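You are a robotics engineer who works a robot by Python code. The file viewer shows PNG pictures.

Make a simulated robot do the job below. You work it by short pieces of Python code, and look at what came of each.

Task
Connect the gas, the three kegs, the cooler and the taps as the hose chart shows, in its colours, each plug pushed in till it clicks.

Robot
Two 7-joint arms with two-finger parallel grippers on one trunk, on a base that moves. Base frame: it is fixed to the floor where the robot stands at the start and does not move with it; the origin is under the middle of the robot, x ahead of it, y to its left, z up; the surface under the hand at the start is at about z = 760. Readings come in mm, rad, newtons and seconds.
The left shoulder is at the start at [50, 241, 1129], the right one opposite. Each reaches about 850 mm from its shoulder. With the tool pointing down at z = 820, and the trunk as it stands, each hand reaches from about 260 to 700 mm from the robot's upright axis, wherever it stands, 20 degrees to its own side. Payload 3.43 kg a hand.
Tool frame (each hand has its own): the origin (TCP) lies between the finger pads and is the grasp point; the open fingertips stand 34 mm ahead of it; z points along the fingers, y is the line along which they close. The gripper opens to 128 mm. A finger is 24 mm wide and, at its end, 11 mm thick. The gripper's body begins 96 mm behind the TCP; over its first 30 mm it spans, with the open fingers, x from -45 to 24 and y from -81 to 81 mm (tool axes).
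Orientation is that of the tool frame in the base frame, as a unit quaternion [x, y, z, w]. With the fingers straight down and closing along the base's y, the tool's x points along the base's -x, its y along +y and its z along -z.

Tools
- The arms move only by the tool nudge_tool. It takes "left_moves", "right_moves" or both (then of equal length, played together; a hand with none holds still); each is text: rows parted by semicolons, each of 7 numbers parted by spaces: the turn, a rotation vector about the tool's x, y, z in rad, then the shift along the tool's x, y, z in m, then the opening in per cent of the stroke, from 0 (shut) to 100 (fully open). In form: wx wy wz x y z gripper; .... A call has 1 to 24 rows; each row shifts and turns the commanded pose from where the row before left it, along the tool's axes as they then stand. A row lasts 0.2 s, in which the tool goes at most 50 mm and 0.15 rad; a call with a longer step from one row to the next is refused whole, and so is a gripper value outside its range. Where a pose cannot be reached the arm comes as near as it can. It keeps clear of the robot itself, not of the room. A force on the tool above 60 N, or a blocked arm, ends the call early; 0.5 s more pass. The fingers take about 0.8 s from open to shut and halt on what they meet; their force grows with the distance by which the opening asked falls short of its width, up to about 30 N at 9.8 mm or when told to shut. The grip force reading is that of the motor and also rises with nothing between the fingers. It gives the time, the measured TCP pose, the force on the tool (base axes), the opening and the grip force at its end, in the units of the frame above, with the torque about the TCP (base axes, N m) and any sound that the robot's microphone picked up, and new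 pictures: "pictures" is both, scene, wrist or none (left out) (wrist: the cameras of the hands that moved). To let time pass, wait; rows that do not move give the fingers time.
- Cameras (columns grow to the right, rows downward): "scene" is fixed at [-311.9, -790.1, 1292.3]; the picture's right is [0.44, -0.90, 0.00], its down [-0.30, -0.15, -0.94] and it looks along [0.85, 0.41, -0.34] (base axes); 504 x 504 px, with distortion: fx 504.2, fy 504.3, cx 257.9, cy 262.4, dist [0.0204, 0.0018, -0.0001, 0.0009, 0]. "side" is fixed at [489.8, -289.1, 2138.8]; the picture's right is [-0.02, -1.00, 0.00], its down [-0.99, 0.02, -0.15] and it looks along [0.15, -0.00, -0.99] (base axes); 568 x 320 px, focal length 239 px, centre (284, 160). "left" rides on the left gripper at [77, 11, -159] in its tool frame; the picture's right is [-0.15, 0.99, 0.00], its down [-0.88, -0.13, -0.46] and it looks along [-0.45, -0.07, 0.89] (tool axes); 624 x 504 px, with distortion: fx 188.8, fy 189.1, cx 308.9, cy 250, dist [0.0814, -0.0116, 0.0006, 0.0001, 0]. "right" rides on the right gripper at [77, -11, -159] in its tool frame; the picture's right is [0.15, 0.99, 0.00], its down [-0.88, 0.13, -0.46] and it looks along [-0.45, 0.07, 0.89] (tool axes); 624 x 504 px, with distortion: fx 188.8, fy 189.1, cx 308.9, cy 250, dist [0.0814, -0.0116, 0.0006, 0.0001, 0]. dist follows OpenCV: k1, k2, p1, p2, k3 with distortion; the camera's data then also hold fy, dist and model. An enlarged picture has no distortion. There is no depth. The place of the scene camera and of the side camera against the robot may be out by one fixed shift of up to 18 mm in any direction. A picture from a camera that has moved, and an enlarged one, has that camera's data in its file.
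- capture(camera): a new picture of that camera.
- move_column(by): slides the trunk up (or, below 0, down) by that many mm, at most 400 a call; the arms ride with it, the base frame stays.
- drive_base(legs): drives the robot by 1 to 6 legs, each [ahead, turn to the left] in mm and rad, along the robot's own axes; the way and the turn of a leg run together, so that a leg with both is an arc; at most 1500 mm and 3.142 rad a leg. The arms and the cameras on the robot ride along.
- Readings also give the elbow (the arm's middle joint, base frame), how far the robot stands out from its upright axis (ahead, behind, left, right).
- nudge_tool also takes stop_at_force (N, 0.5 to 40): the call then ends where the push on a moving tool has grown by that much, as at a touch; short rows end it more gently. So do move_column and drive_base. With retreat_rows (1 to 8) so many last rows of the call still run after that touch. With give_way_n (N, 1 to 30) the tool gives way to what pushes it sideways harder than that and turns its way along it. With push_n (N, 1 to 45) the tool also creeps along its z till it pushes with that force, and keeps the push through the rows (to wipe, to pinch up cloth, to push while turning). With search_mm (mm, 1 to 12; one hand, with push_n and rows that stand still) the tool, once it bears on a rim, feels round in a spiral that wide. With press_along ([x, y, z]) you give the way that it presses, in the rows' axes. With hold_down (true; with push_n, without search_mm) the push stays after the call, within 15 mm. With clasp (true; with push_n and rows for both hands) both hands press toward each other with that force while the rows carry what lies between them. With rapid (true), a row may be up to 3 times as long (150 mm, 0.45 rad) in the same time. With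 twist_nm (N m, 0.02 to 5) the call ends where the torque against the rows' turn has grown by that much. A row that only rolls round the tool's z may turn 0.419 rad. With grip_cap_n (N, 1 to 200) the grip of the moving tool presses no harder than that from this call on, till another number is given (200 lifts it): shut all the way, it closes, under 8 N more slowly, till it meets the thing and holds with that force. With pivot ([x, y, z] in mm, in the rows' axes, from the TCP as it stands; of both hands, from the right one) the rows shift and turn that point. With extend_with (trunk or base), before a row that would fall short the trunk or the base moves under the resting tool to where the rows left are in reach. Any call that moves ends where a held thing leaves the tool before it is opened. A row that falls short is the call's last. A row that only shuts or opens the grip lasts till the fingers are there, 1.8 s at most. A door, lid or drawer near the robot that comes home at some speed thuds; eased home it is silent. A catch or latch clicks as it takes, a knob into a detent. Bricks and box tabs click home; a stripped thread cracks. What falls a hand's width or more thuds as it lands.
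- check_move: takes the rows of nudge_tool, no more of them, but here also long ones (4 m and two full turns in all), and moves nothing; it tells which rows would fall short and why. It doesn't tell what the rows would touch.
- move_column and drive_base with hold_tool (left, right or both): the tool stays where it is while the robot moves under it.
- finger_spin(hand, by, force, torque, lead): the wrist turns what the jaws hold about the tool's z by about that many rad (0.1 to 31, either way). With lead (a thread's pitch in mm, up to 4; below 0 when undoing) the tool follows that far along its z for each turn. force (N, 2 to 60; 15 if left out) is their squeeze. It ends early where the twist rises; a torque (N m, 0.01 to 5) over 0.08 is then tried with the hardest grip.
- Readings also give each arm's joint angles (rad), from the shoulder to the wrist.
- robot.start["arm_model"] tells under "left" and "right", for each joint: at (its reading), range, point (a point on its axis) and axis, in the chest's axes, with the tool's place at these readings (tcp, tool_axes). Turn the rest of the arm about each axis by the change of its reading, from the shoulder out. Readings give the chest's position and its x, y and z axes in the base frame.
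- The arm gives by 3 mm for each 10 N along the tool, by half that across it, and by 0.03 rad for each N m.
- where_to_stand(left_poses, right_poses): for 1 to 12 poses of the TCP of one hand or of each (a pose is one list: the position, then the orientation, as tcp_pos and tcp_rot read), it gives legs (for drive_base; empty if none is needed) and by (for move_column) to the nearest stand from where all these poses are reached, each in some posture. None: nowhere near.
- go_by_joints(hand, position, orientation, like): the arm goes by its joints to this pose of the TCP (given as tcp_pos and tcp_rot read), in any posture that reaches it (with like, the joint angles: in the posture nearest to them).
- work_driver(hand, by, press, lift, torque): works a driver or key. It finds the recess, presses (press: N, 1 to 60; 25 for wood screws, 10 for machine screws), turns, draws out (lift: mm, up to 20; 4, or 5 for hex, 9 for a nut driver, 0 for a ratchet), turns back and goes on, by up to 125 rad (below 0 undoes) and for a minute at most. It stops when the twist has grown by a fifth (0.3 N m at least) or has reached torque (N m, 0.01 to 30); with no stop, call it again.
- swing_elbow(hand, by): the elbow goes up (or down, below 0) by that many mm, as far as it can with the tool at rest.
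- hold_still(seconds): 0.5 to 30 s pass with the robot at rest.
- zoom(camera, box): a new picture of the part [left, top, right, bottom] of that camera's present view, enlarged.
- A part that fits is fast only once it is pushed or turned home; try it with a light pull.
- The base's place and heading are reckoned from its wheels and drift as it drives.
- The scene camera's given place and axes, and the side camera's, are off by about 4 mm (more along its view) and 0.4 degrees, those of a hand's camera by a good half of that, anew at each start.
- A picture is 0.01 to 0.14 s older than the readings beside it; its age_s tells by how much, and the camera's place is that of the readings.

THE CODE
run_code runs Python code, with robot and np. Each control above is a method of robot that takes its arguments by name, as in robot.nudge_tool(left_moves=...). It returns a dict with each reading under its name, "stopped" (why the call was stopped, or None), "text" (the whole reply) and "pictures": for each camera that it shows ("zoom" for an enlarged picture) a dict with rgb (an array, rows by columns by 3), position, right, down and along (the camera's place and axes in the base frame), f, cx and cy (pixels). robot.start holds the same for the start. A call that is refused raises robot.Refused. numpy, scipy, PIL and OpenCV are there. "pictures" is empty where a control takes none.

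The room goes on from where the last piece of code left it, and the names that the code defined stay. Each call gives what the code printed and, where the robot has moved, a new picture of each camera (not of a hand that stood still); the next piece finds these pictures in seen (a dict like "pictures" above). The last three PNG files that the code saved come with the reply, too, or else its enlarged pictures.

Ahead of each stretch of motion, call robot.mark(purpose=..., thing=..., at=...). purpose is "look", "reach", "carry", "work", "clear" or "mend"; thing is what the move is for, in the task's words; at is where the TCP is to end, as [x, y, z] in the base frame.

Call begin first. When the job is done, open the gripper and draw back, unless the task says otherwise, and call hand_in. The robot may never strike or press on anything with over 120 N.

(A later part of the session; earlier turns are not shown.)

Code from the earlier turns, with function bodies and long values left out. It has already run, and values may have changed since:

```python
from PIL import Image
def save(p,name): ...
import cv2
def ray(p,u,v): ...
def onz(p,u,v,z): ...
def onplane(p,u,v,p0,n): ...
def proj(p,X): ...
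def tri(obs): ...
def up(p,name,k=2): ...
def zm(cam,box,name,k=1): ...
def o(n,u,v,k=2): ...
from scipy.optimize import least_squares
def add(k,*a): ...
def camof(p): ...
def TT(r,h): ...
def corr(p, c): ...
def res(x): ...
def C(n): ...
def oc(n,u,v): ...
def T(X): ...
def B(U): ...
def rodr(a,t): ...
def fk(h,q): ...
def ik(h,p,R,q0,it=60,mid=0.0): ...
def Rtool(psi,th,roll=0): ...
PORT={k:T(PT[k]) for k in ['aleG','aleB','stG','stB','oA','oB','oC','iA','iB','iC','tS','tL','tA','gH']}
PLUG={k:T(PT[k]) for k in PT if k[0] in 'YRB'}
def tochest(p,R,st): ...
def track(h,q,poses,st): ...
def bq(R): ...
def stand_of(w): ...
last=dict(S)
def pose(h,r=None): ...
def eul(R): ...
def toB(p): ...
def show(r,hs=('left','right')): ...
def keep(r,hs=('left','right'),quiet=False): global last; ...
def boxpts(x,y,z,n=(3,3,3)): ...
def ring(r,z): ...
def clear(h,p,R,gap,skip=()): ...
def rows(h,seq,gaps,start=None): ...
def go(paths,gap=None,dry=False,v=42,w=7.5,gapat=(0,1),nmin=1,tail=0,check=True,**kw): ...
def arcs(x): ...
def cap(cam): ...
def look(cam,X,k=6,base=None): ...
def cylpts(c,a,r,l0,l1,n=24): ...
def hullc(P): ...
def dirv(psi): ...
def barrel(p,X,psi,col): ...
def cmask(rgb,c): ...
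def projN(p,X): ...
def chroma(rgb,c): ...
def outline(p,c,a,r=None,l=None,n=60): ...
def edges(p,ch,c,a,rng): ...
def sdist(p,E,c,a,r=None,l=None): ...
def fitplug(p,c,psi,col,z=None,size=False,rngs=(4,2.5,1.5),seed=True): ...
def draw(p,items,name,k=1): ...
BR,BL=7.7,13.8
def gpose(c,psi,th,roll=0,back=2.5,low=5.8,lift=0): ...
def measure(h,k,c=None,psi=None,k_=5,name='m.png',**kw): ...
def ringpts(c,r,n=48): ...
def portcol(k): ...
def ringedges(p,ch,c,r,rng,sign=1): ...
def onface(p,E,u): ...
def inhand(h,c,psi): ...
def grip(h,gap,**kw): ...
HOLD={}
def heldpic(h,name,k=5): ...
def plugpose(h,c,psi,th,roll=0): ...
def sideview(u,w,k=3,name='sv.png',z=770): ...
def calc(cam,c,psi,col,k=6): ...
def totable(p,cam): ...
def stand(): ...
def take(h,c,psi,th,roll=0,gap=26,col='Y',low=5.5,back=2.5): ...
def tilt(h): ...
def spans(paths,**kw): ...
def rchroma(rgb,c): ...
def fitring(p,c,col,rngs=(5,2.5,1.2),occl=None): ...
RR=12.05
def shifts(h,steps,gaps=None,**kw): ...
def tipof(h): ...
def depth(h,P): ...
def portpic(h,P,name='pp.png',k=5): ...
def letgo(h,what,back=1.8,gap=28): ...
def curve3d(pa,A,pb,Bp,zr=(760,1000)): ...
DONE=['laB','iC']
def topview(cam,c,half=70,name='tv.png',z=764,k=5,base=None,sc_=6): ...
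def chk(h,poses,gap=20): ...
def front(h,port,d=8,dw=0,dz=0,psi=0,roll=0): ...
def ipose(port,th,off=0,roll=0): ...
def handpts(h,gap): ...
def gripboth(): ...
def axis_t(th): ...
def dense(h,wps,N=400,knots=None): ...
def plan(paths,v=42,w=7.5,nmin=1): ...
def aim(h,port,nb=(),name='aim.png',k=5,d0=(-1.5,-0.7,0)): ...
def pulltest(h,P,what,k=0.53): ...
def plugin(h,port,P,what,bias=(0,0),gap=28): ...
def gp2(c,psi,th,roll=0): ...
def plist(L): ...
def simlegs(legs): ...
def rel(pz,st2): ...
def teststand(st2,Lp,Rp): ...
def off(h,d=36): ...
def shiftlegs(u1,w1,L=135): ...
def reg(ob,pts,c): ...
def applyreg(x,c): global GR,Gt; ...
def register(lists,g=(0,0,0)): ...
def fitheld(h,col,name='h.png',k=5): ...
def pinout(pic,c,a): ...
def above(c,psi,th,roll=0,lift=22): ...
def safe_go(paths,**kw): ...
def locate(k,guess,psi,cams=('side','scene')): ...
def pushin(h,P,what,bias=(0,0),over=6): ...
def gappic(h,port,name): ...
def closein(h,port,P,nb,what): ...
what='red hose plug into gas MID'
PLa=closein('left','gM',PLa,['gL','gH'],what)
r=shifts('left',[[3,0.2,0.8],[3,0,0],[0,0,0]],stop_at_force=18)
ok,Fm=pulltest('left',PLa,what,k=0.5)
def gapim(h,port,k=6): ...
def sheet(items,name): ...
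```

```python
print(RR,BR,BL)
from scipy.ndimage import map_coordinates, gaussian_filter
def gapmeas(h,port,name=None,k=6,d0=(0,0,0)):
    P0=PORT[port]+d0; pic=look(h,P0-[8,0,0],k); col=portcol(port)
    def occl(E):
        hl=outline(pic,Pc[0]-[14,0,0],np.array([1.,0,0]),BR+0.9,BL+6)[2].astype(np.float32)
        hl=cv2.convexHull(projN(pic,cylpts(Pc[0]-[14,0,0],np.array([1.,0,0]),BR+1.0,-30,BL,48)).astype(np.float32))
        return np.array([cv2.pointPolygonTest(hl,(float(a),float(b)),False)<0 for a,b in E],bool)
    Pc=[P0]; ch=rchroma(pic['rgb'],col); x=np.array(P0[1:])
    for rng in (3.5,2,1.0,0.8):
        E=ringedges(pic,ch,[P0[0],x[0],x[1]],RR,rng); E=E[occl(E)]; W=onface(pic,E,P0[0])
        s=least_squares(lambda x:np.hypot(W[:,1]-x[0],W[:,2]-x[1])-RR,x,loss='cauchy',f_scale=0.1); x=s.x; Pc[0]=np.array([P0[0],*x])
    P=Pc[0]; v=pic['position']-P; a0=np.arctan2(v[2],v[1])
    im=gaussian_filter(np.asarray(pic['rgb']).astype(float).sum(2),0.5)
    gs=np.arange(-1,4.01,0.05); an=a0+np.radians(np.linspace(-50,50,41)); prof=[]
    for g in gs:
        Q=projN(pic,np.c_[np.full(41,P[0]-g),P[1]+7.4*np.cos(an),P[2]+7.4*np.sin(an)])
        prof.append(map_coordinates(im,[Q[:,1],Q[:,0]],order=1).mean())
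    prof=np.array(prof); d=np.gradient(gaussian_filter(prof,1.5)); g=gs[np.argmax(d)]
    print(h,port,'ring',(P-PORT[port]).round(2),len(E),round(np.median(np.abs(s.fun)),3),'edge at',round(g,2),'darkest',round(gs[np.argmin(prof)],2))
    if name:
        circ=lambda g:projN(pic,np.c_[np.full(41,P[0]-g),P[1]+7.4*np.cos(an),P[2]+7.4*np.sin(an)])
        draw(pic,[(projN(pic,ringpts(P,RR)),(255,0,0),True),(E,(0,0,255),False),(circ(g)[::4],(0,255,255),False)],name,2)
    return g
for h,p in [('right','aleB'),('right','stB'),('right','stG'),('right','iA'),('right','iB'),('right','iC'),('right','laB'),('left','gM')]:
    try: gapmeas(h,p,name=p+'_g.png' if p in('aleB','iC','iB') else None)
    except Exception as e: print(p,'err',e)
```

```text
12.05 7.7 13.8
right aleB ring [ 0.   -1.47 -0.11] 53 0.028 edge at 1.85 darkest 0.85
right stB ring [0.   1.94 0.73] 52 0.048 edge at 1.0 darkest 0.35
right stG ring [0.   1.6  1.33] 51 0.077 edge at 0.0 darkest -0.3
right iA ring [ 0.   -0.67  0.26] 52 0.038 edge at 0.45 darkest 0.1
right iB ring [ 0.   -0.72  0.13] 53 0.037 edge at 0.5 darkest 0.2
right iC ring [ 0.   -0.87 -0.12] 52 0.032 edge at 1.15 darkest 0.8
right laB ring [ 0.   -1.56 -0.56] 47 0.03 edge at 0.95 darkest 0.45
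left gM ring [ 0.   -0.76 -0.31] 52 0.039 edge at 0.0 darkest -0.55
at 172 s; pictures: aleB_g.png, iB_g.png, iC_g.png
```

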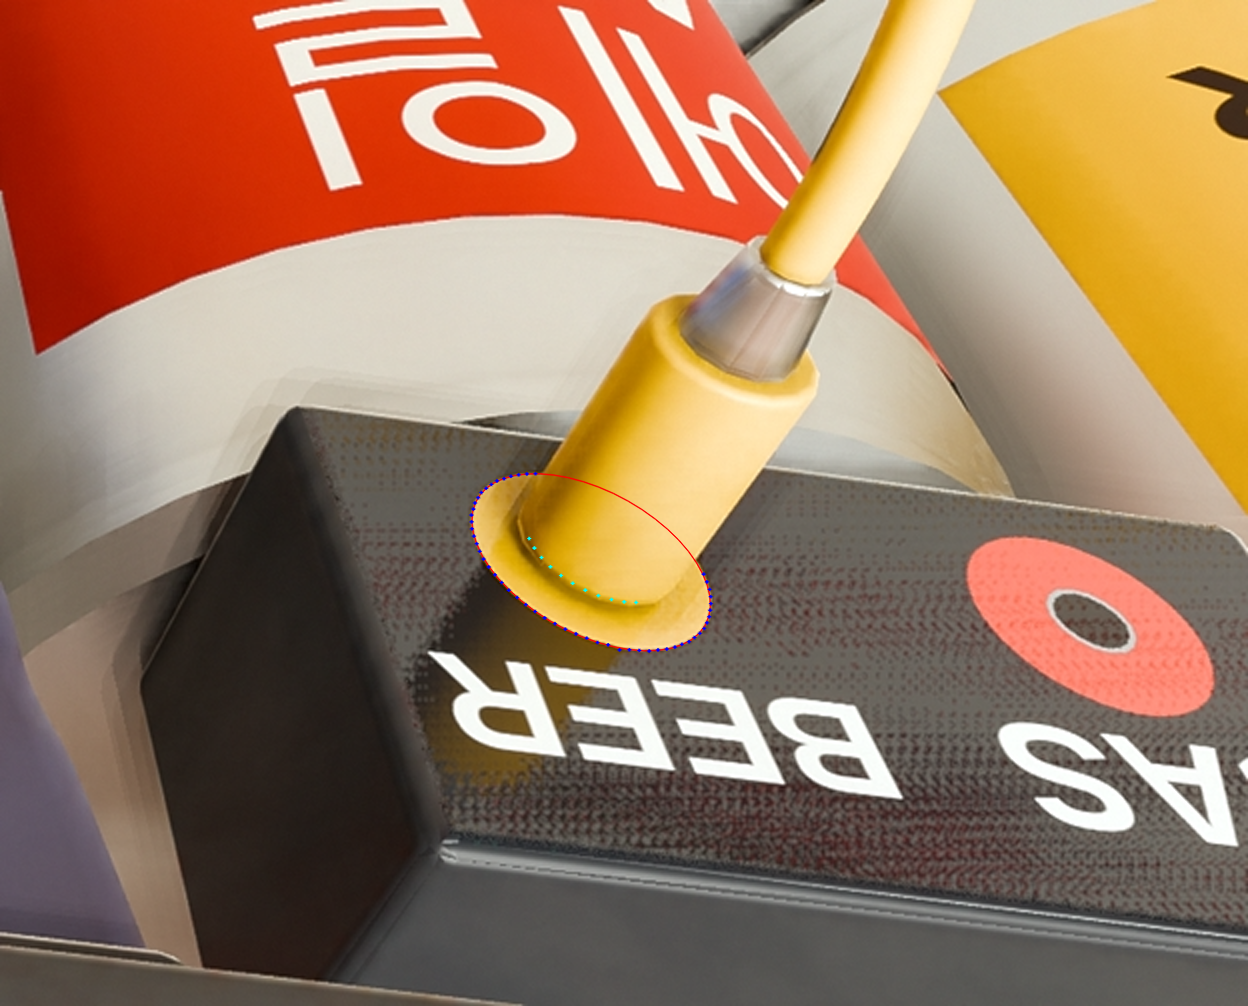

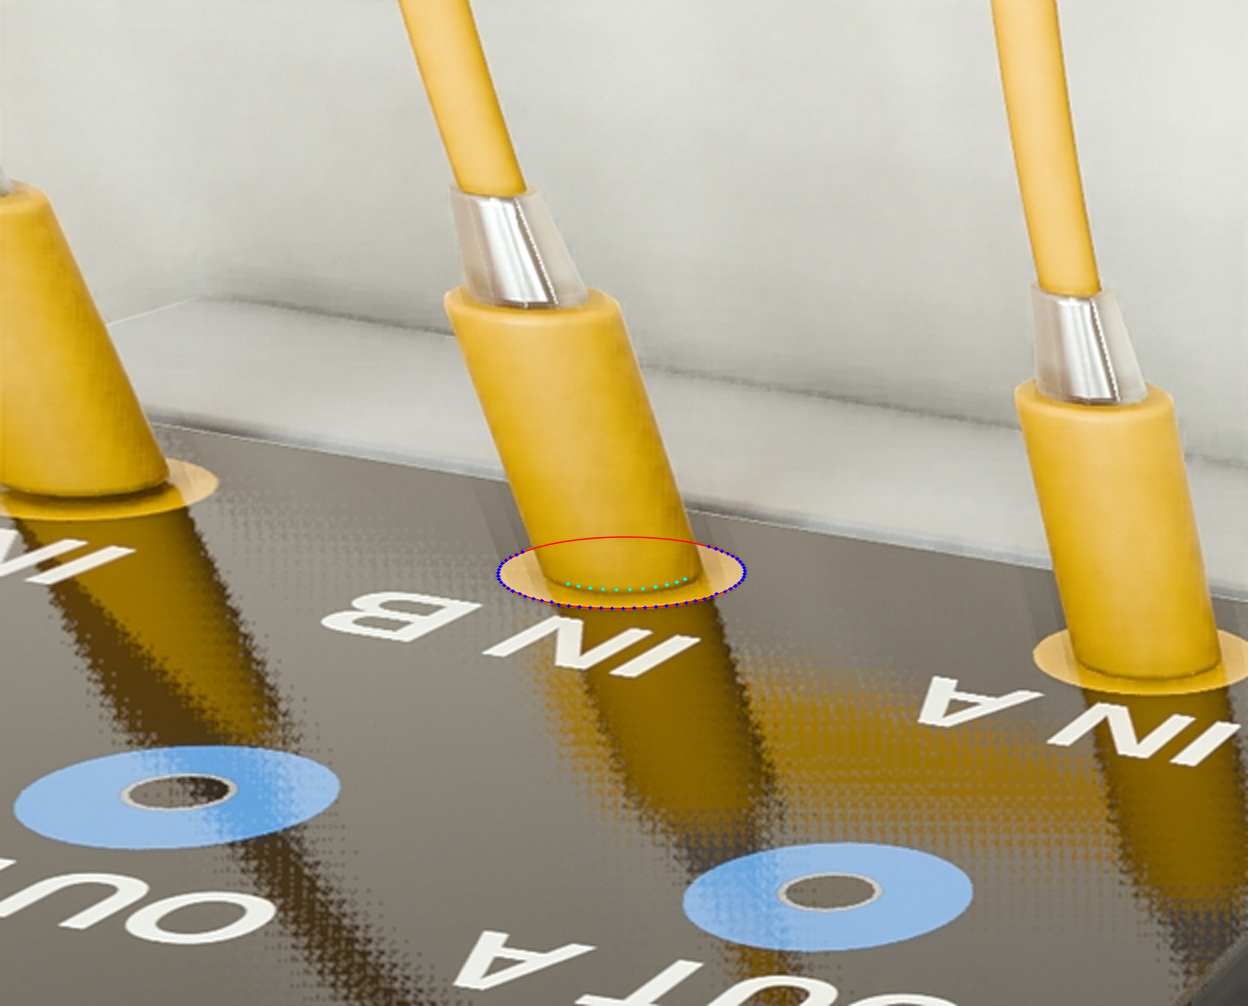

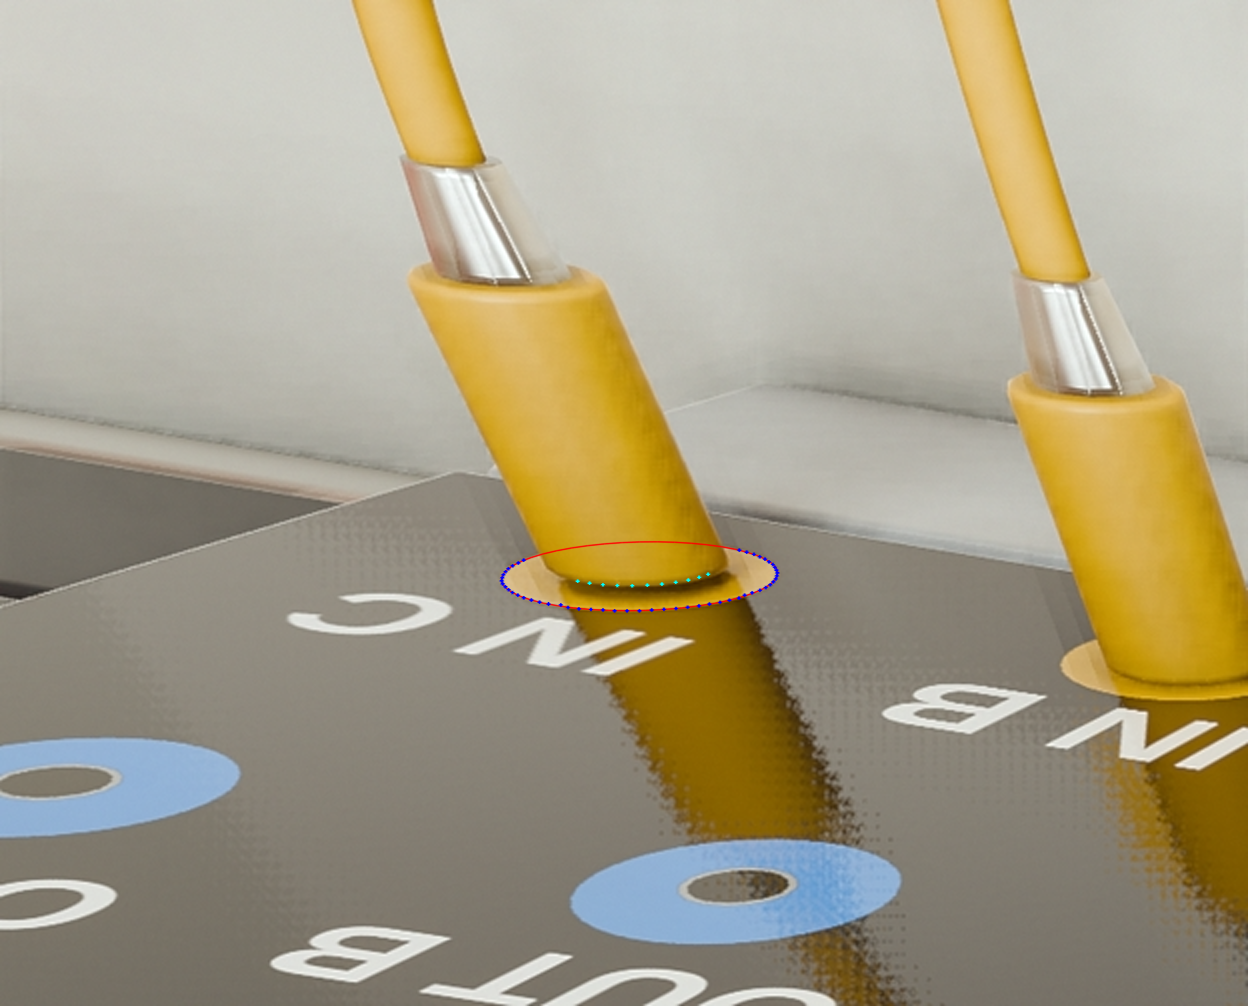

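```python
ps=look('side',np.array([640,130,790.]),3.2); up(ps,'s1.png',2)
pc=look('scene',np.array([680,100,830.]),2.6); up(pc,'s2.png',2)
```

```text
at 172 s; pictures: s1.png, s2.png
```

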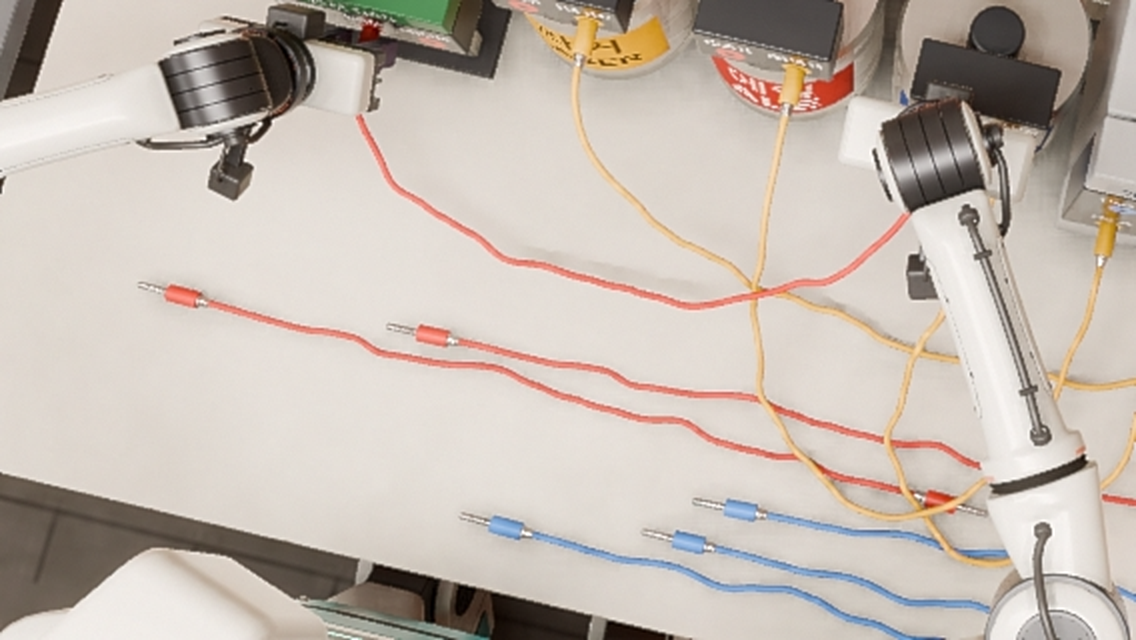

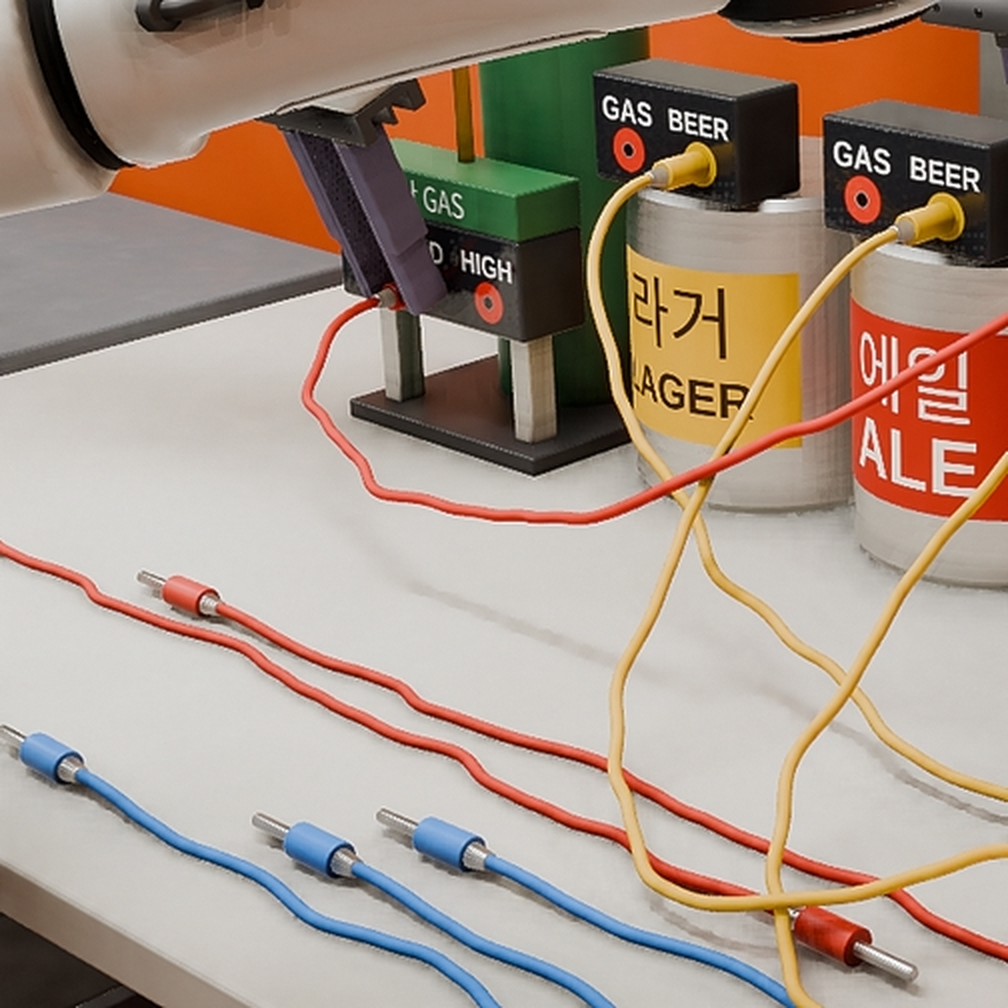

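```python
def rays(p,E):
    E=np.asarray(E,float); D=p['along']+np.outer((E[:,0]-p['cx'])/p['f'],p['right'])+np.outer((E[:,1]-p['cy'])/p['f'],p['down']); return D/np.linalg.norm(D,axis=1)[:,None]
def dens(P,n=300):
    P=np.asarray(P,float); s=np.r_[0,np.cumsum(np.linalg.norm(np.diff(P,axis=0),axis=1))]; t=np.linspace(0,s[-1],n); return np.array([np.interp(t,s,P[:,i]) for i in range(P.shape[1])]).T
def tri(pa,A,pb,B,k=2):
    DA=rays(pa,np.array(A)/k); DB=rays(pb,dens(B)/k); out=[]; o=pb['position']-pa['position']
    for d in DA:
        n=np.cross(d,DB); dist=np.abs(n@o)/np.linalg.norm(n,axis=1); i=dist.argmin()
        t=np.linalg.lstsq(np.c_[d,-DB[i]],o,rcond=None)[0]; out.append(np.r_[pa['position']+t[0]*d,dist[i]])
    return np.array(out)
A=[(360,118),(390,180),(440,213),(505,258),(560,268),(620,288),(695,306),(760,293),(830,281),(870,252),(905,215)]
B=[(375,300),(335,325),(305,398),(345,450),(375,493),(420,500),(480,515),(590,518),(650,497),(720,463),(780,435),(830,420),(920,365),(1005,322)]
H1=tri(ps,A,pc,B); print(H1.round())
def hoseclear(h,seq,H,gap=28):
    Hd=dens(np.asarray(H)[:,:3],150); out=[]
    for i,(p,R) in enumerate(seq):
        for part,Pp in handpts(h,gap).items():
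            W=Pp@R.T+p; out.append((round(np.linalg.norm(W[:,None]-Hd[None],axis=2).min(),1),part,i))
    return sorted(out)[:3]
print(stand())
```

```text
[[ 763.  340.  849.    0.]
 [ 719.  306.  832.    0.]
 [ 702.  260.  822.    0.]
 [ 677.  196.  814.    0.]
 [ 679.  146.  819.    1.]
 [ 673.   89.  830.    0.]
 [ 671.   20.  848.    0.]
 [ 691.  -34.  879.    0.]
 [ 710.  -90.  908.    1.]
 [ 737. -116.  931.    0.]
 [ 769. -137.  947.    1.]]
(np.float64(233.66192616821607), np.float64(173.72705654309507), np.float64(-0.15690426480438321), np.float64(-5.965425127868912))
at 172 s; pictures: none, as the robot has not moved
```

```python
c=PLUG['R2L']; A_=above(c,91,22,lift=24)
mid=(np.array([690,300,905.]),Rtool(45,22,0))
paths={'left':[off('left'),mid,A_]}
print(hoseclear('left',plan(paths)['left'][3:],H1))
robot.mark(purpose='reach',thing='second red hose, left plug',at=toB(gpose(c,91,22)[0]))
r=safe_go(paths,gap={'left':26})
if r is not None:
    cL,psiL=measure('left','R2L',psi=91)
```

```text
[(np.float64(37.0), 'finger', 6), (np.float64(37.7), 'finger', 7), (np.float64(38.9), 'finger', 5)]
left 15 rows; least clearance 10.1 ('finger', 'manifold', 0) lowest fingertip 785.5
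check: every row is in reach
left 15 rows; least clearance 10.1 ('finger', 'manifold', 0) lowest fingertip 785.5
left tcp [600.9 239.7 823. ] eul [91.  21.9  0.2] F [ 1.1 -0.3 -0.2] Tq [-0.01  0.01 -0.02] gap 26.4 0.1 q [ 1.7   0.11 -1.96  1.75 -1.48  1.56  0.05]
 t 175.9 stopped None {"left joints allow a turn about the tool's z of": [2.967, -2.967]} chest z 1122.8
R2L left [599.1 253.7 767.5] psi 90.8 vs [0.6 0.8 0. ] 52 0.6
at 176 s; pictures: scene, left, side, m.png
```

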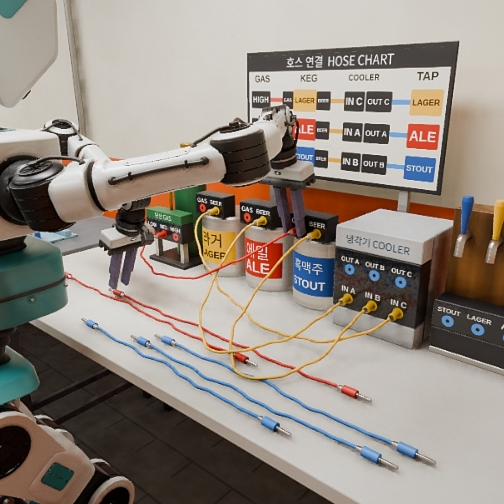

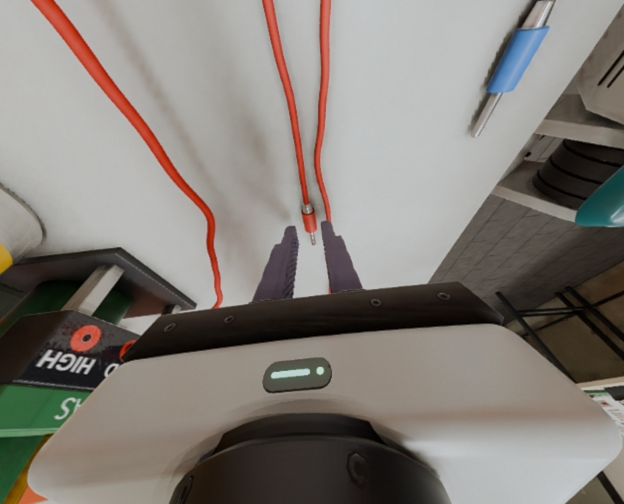

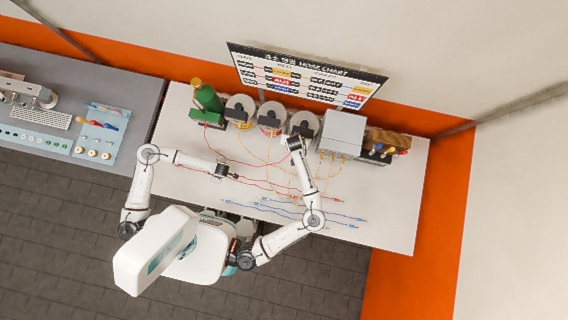

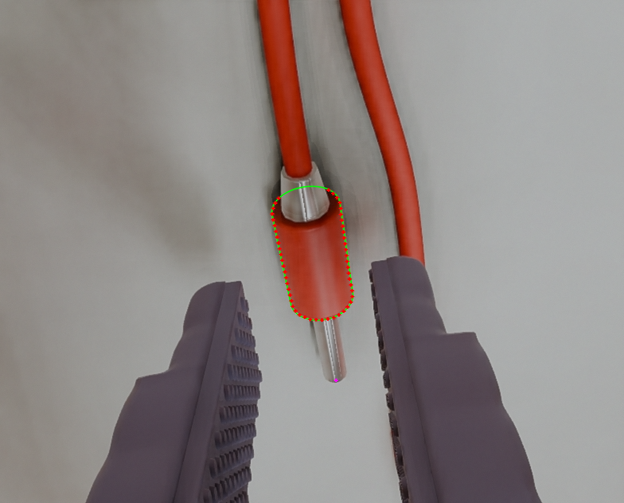

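```python
p=look('left',cL,5); ch=rchroma(p['rgb'],'R')
for v in range(120,262,20):
    xs=np.where(ch[v,370:440]>0.25)[0]+370
    if len(xs): print(v,(onz(p,xs.min(),v+.5,762.6)-cL).round(1),(onz(p,xs.max()+1,v+.5,762.6)-cL).round(1))
pp=look('side',cL,6); ch=rchroma(pp['rgb'],'R'); up(pp,'s1.png',2)
up(look('scene',cL,6),'s2.png',2)
```

```text
120 [-16.6 -29.1  -4.9] [-22.7 -28.1  -4.9]
140 [-17.5 -23.9  -4.9] [-23.6 -22.9  -4.9]
160 [-18.4 -18.5  -4.9] [-24.4 -17.6  -4.9]
180 [-19.2 -13.   -4.9] [-25.1 -12.   -4.9]
200 [-19.6  -7.3  -4.9] [-25.5  -6.3  -4.9]
220 [-19.9  -1.4  -4.9] [-25.8  -0.4  -4.9]
240 [-20.3   4.7  -4.9] [-26.    5.7  -4.9]
at 176 s; pictures: s1.png, s2.png
```

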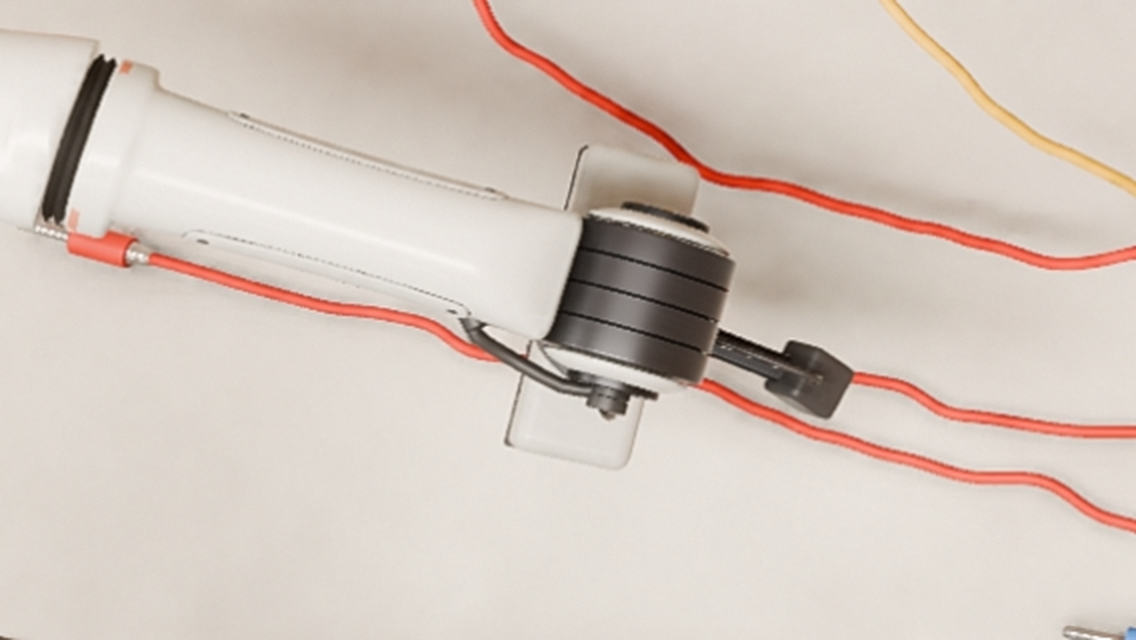

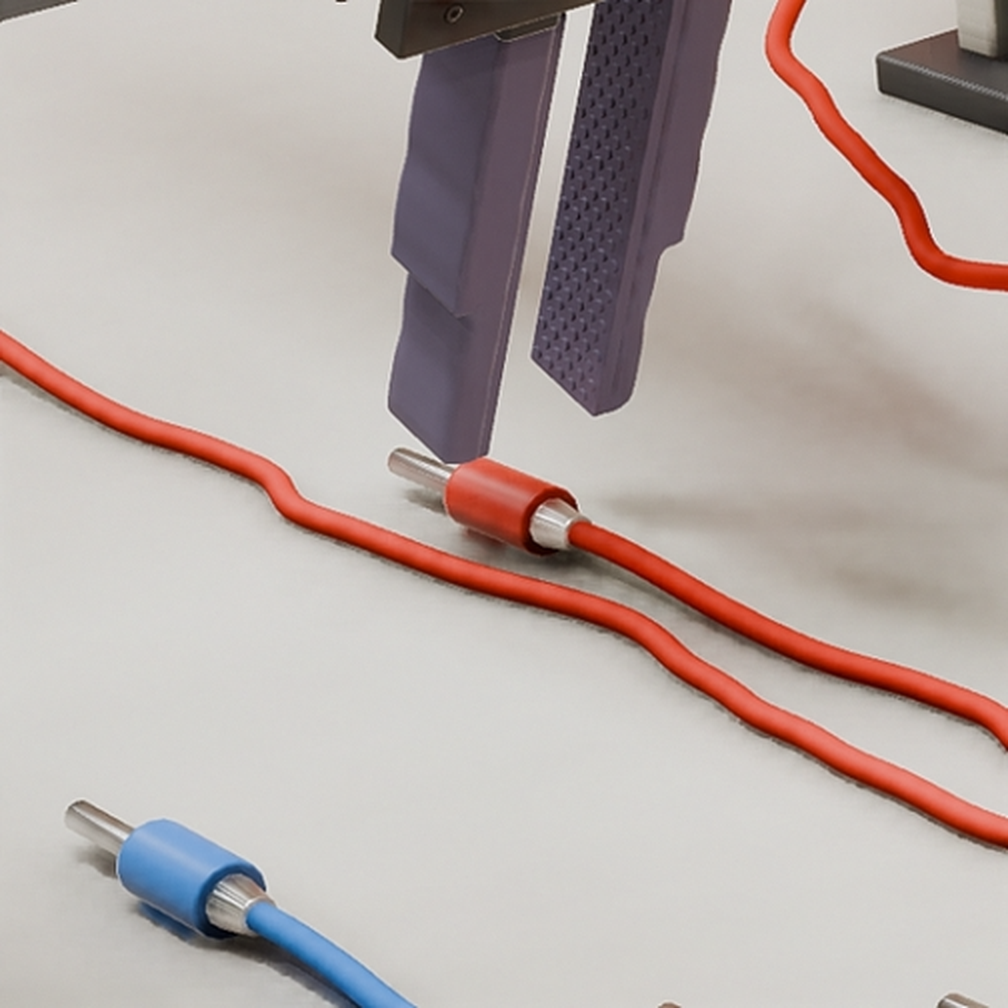

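```python
_=take('left',cL+[1.4,0,0],psiL,22,gap=22,col='R')
print(HOLD['left'],tilt('left'))
```

```text
left 5 rows; least clearance 117.9 ('body', 'table', 3) lowest fingertip 761.8
left tcp [600.  238.4 800.5] eul [91.  21.7 -0. ] F [0.4 0.6 9.7] Tq [ 0.04  0.23 -0.02] gap 22.4 0.3 q [ 1.66  0.09 -2.    1.73 -1.52  1.52  0.06]
 t 177.0 stopped None {"left joints allow a turn about the tool's z of": [2.967, -2.967]} chest z 1122.5
miss [-0.7 -0.5  2.7]
NOT gripping
(array([-0.532,  0.   , 32.929]), array([-0.927,  0.   ,  0.375])) 22.0
at 177 s; pictures: scene, left, side
```

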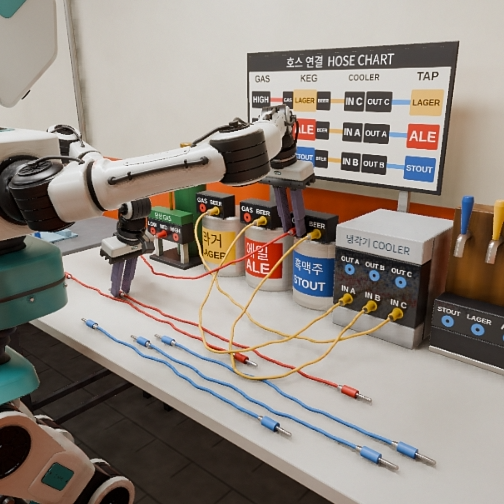

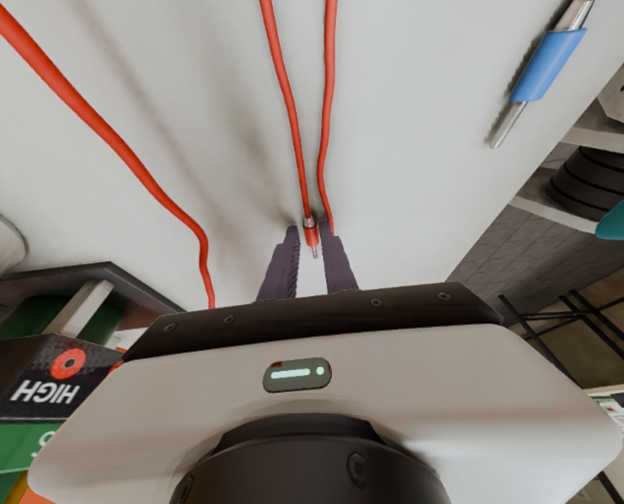

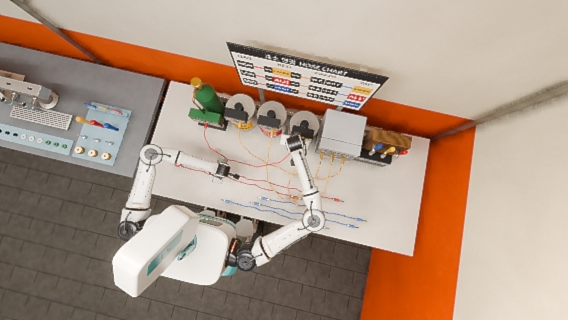

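```python
r=shifts('left',[[1.0,0,0.5],[0,0,0]],[17.5,17.5])
g=gpose(cL,psiL,22,low=5.5); print((pose('left')[0]-g[0]).round(1))
up(look('left',cL,6),'s1.png',2); up(look('scene',cL,6),'s2.png',2)
```

```text
left tcp [602.3 238.  798.1] eul [90.8 21.8 -0.3] F [-0.4 -0.4 -0.2] Tq [-0.02  0.01  0.02] gap 17.4 0.0 q [ 1.66  0.09 -2.    1.73 -1.53  1.52  0.06]
 t 178.0 stopped None {"left joints allow a turn about the tool's z of": [2.967, -2.967]} chest z 1124.4
[ 3.  -0.9  0.3]
at 178 s; pictures: scene, left, side, s1.png, s2.png
```

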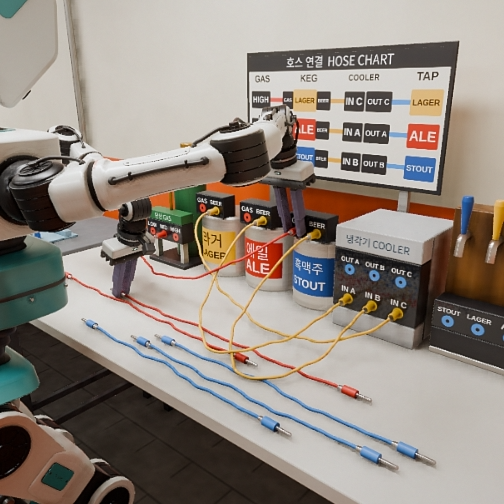

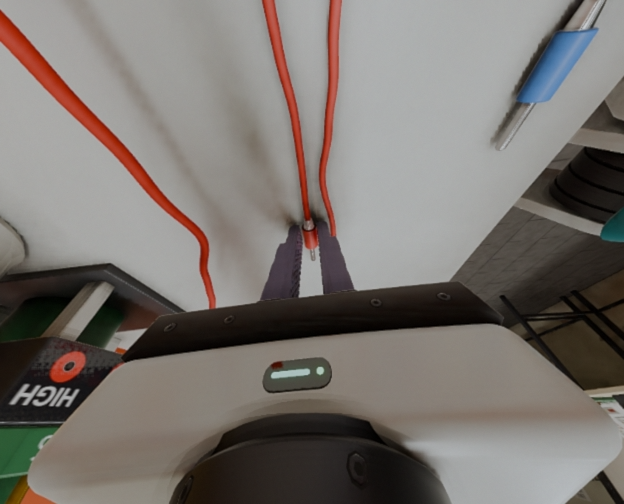

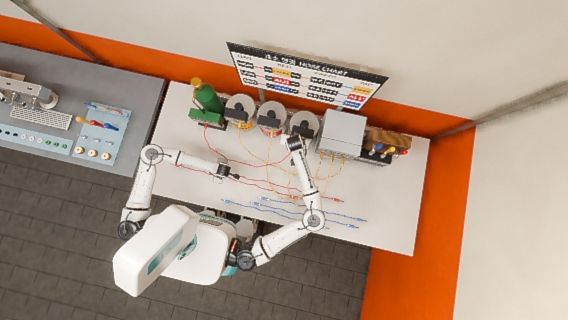

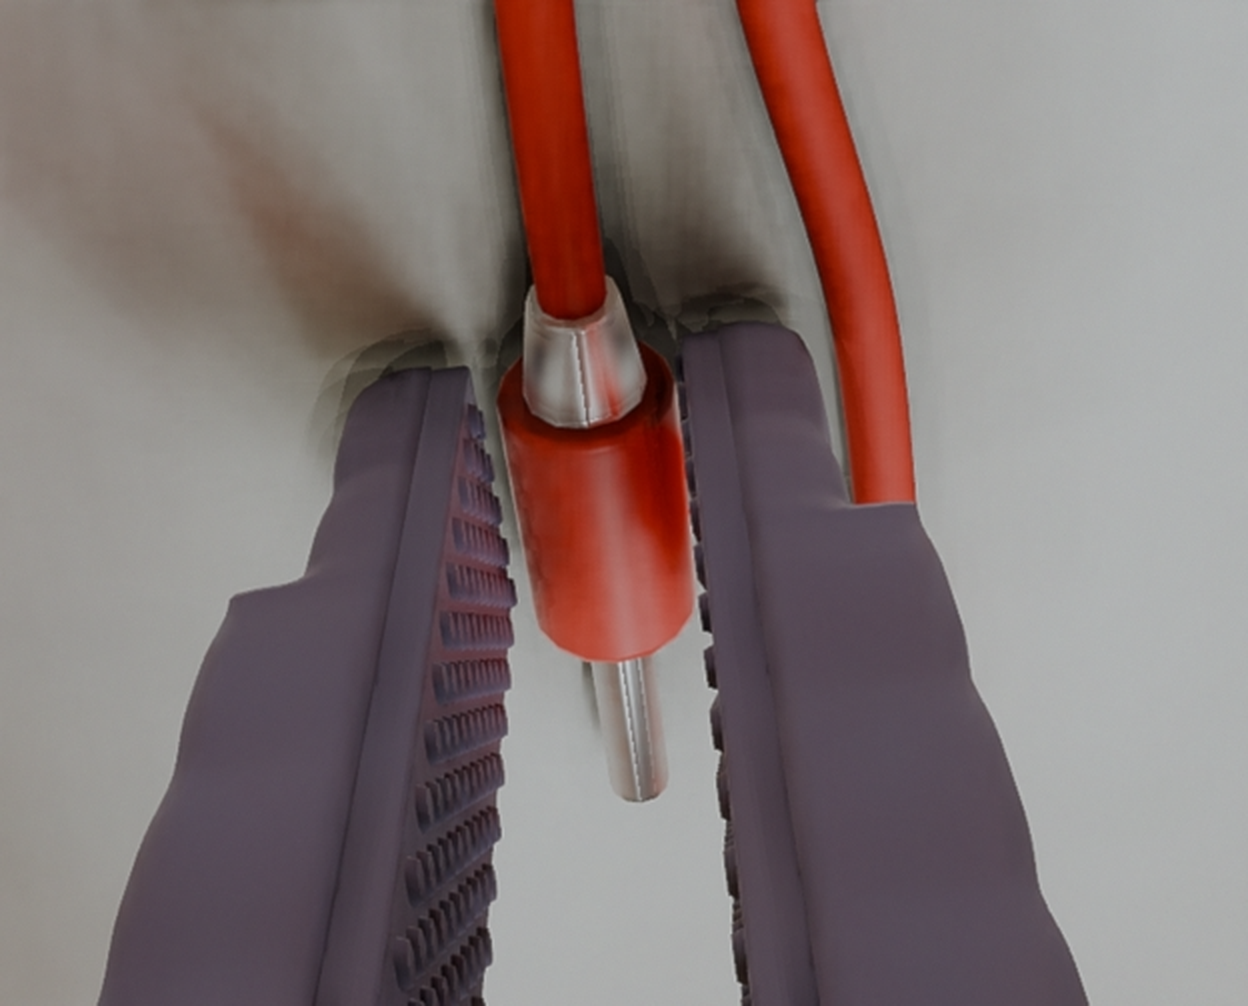

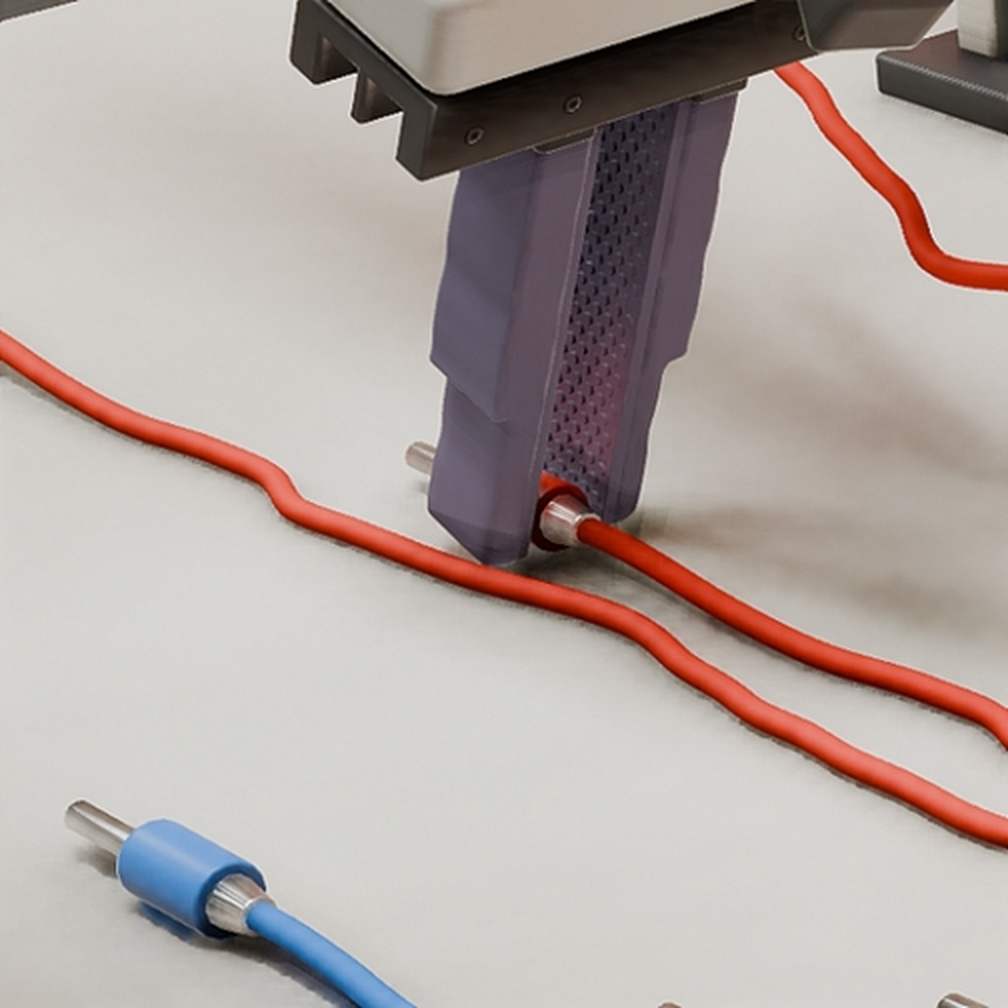

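```python
grip('left',0)
p,R=pose('left'); g=gpose(cL,psiL,22,low=5.5)
ic=g[1].T@(cL-g[0]); ic[1]=0; ia=g[1].T@dirv(psiL); ia[1]=0; HOLD['left']=(ic,ia/np.linalg.norm(ia)); _=fitheld('left','R')
Lp=[plugpose('left',(608,300,800),90,22),plugpose('left',(620,480,872),90,31),plugpose('left',(625,700,965),90,44)]
Rp=[off('right'),(np.array([690,-50,1015.]),Rtool(-42,15,0)),(np.array([606,62,885.]),Rtool(-80,14,0))]
paths={'left':Lp,'right':Rp}
P_=plan(paths,v=36); print(hoseclear('right',P_['right'][4:],H1), hoseclear('left',P_['left'],H1,16))
r=go(paths,dry=True,v=36,gap={'right':32})
```

```text
left tcp [602.2 238.1 798.2] eul [90.8 21.8 -0.3] F [-0.8 -0.4  0.1] Tq [-0.01  0.04 -0.01] gap 14.3 29.2 q [ 1.66  0.09 -2.    1.73 -1.53  1.52  0.06]
 t 178.8 stopped None {'left_mean force': [0.1, -0.13, 0.14], 'right_mean force': [-0.22, 0.24, -0.05], "left joints allow a turn about the tool's z of": [2.967, -2.967]} chest z 1124.4
left in hand [-3.07  0.   33.95] shift [0.81] 8 finger to face 5.7
[(np.float64(39.5), 'finger', 10), (np.float64(39.6), 'finger', 11), (np.float64(44.4), 'finger', 0)] [(np.float64(57.6), 'finger', 0), (np.float64(65.6), 'finger', 1), (np.float64(74.2), 'body', 0)]
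left 16 rows; least clearance 127.9 ('body', 'table', 0) lowest fingertip 771.8
right 16 rows; least clearance 6.1 ('finger', 'stBlk', 0) lowest fingertip 849.1
check: every row is in reach
at 179 s; pictures: scene, left, side, h.png
```

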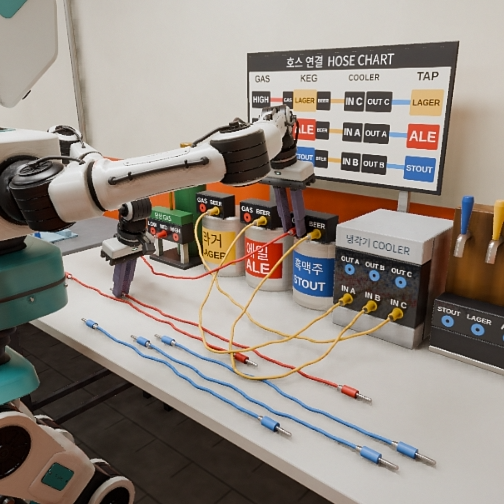

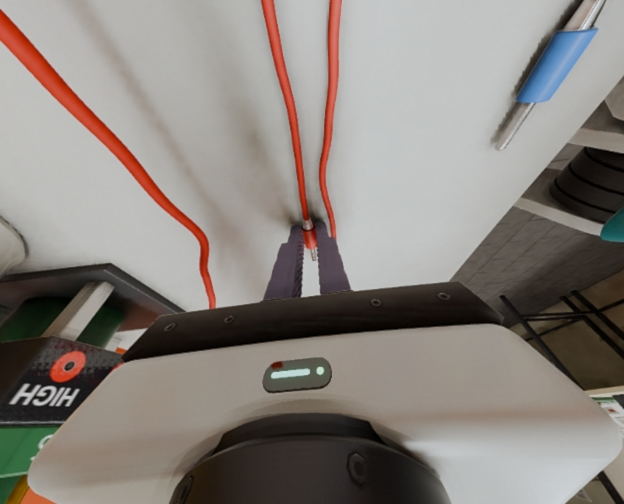

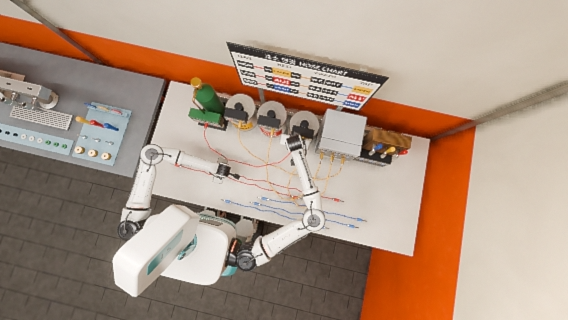

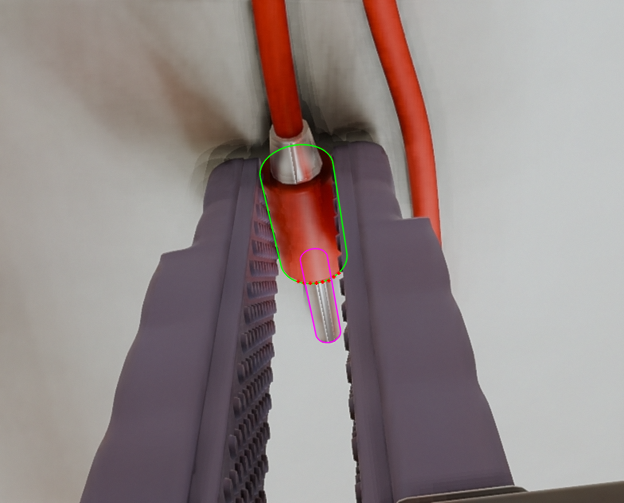

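```python
robot.mark(purpose='carry',thing='second red hose, drawn out from under the yellow loops',at=toB(Lp[-1][0]))
r=go(paths,check=False,v=36,gap={'right':32})
up(look('side',np.array([600,150,770.]),3.2),'s1.png',2); up(look('scene',np.array([600,0,790.]),3),'s2.png',2); up(look('right',np.array([605,50,767.]),2.5),'s3.png',2)
```

```text
left 16 rows; least clearance 127.9 ('body', 'table', 0) lowest fingertip 771.8
right 16 rows; least clearance 6.1 ('finger', 'stBlk', 0) lowest fingertip 849.1
left tcp [625.7 674.7 990.1] eul [89.8 44.4  0.4] F [-0.3 -0.1 -0.2] Tq [-0.01  0.05  0.01] gap 14.3 30.0 q [ 2.32  1.17 -2.34  2.03 -1.94  1.92 -0.9 ]
right tcp [604.7  61.9 883.4] eul [-80.3  14.   -0. ] F [0.2 0.4 0.3] Tq [0.   0.   0.02] gap 31.6 0.1 q [ 1.8   0.4  -1.85  2.    1.64 -1.56  2.96]
 t 182.6 stopped None {"left joints allow a turn about the tool's z of": [2.094, -3.84], "right joints allow a turn about the tool's z of": [0.0, -5.934]} chest z 1124.3
at 183 s; pictures: scene, right, left, side, s1.png, s2.png, s3.png
```

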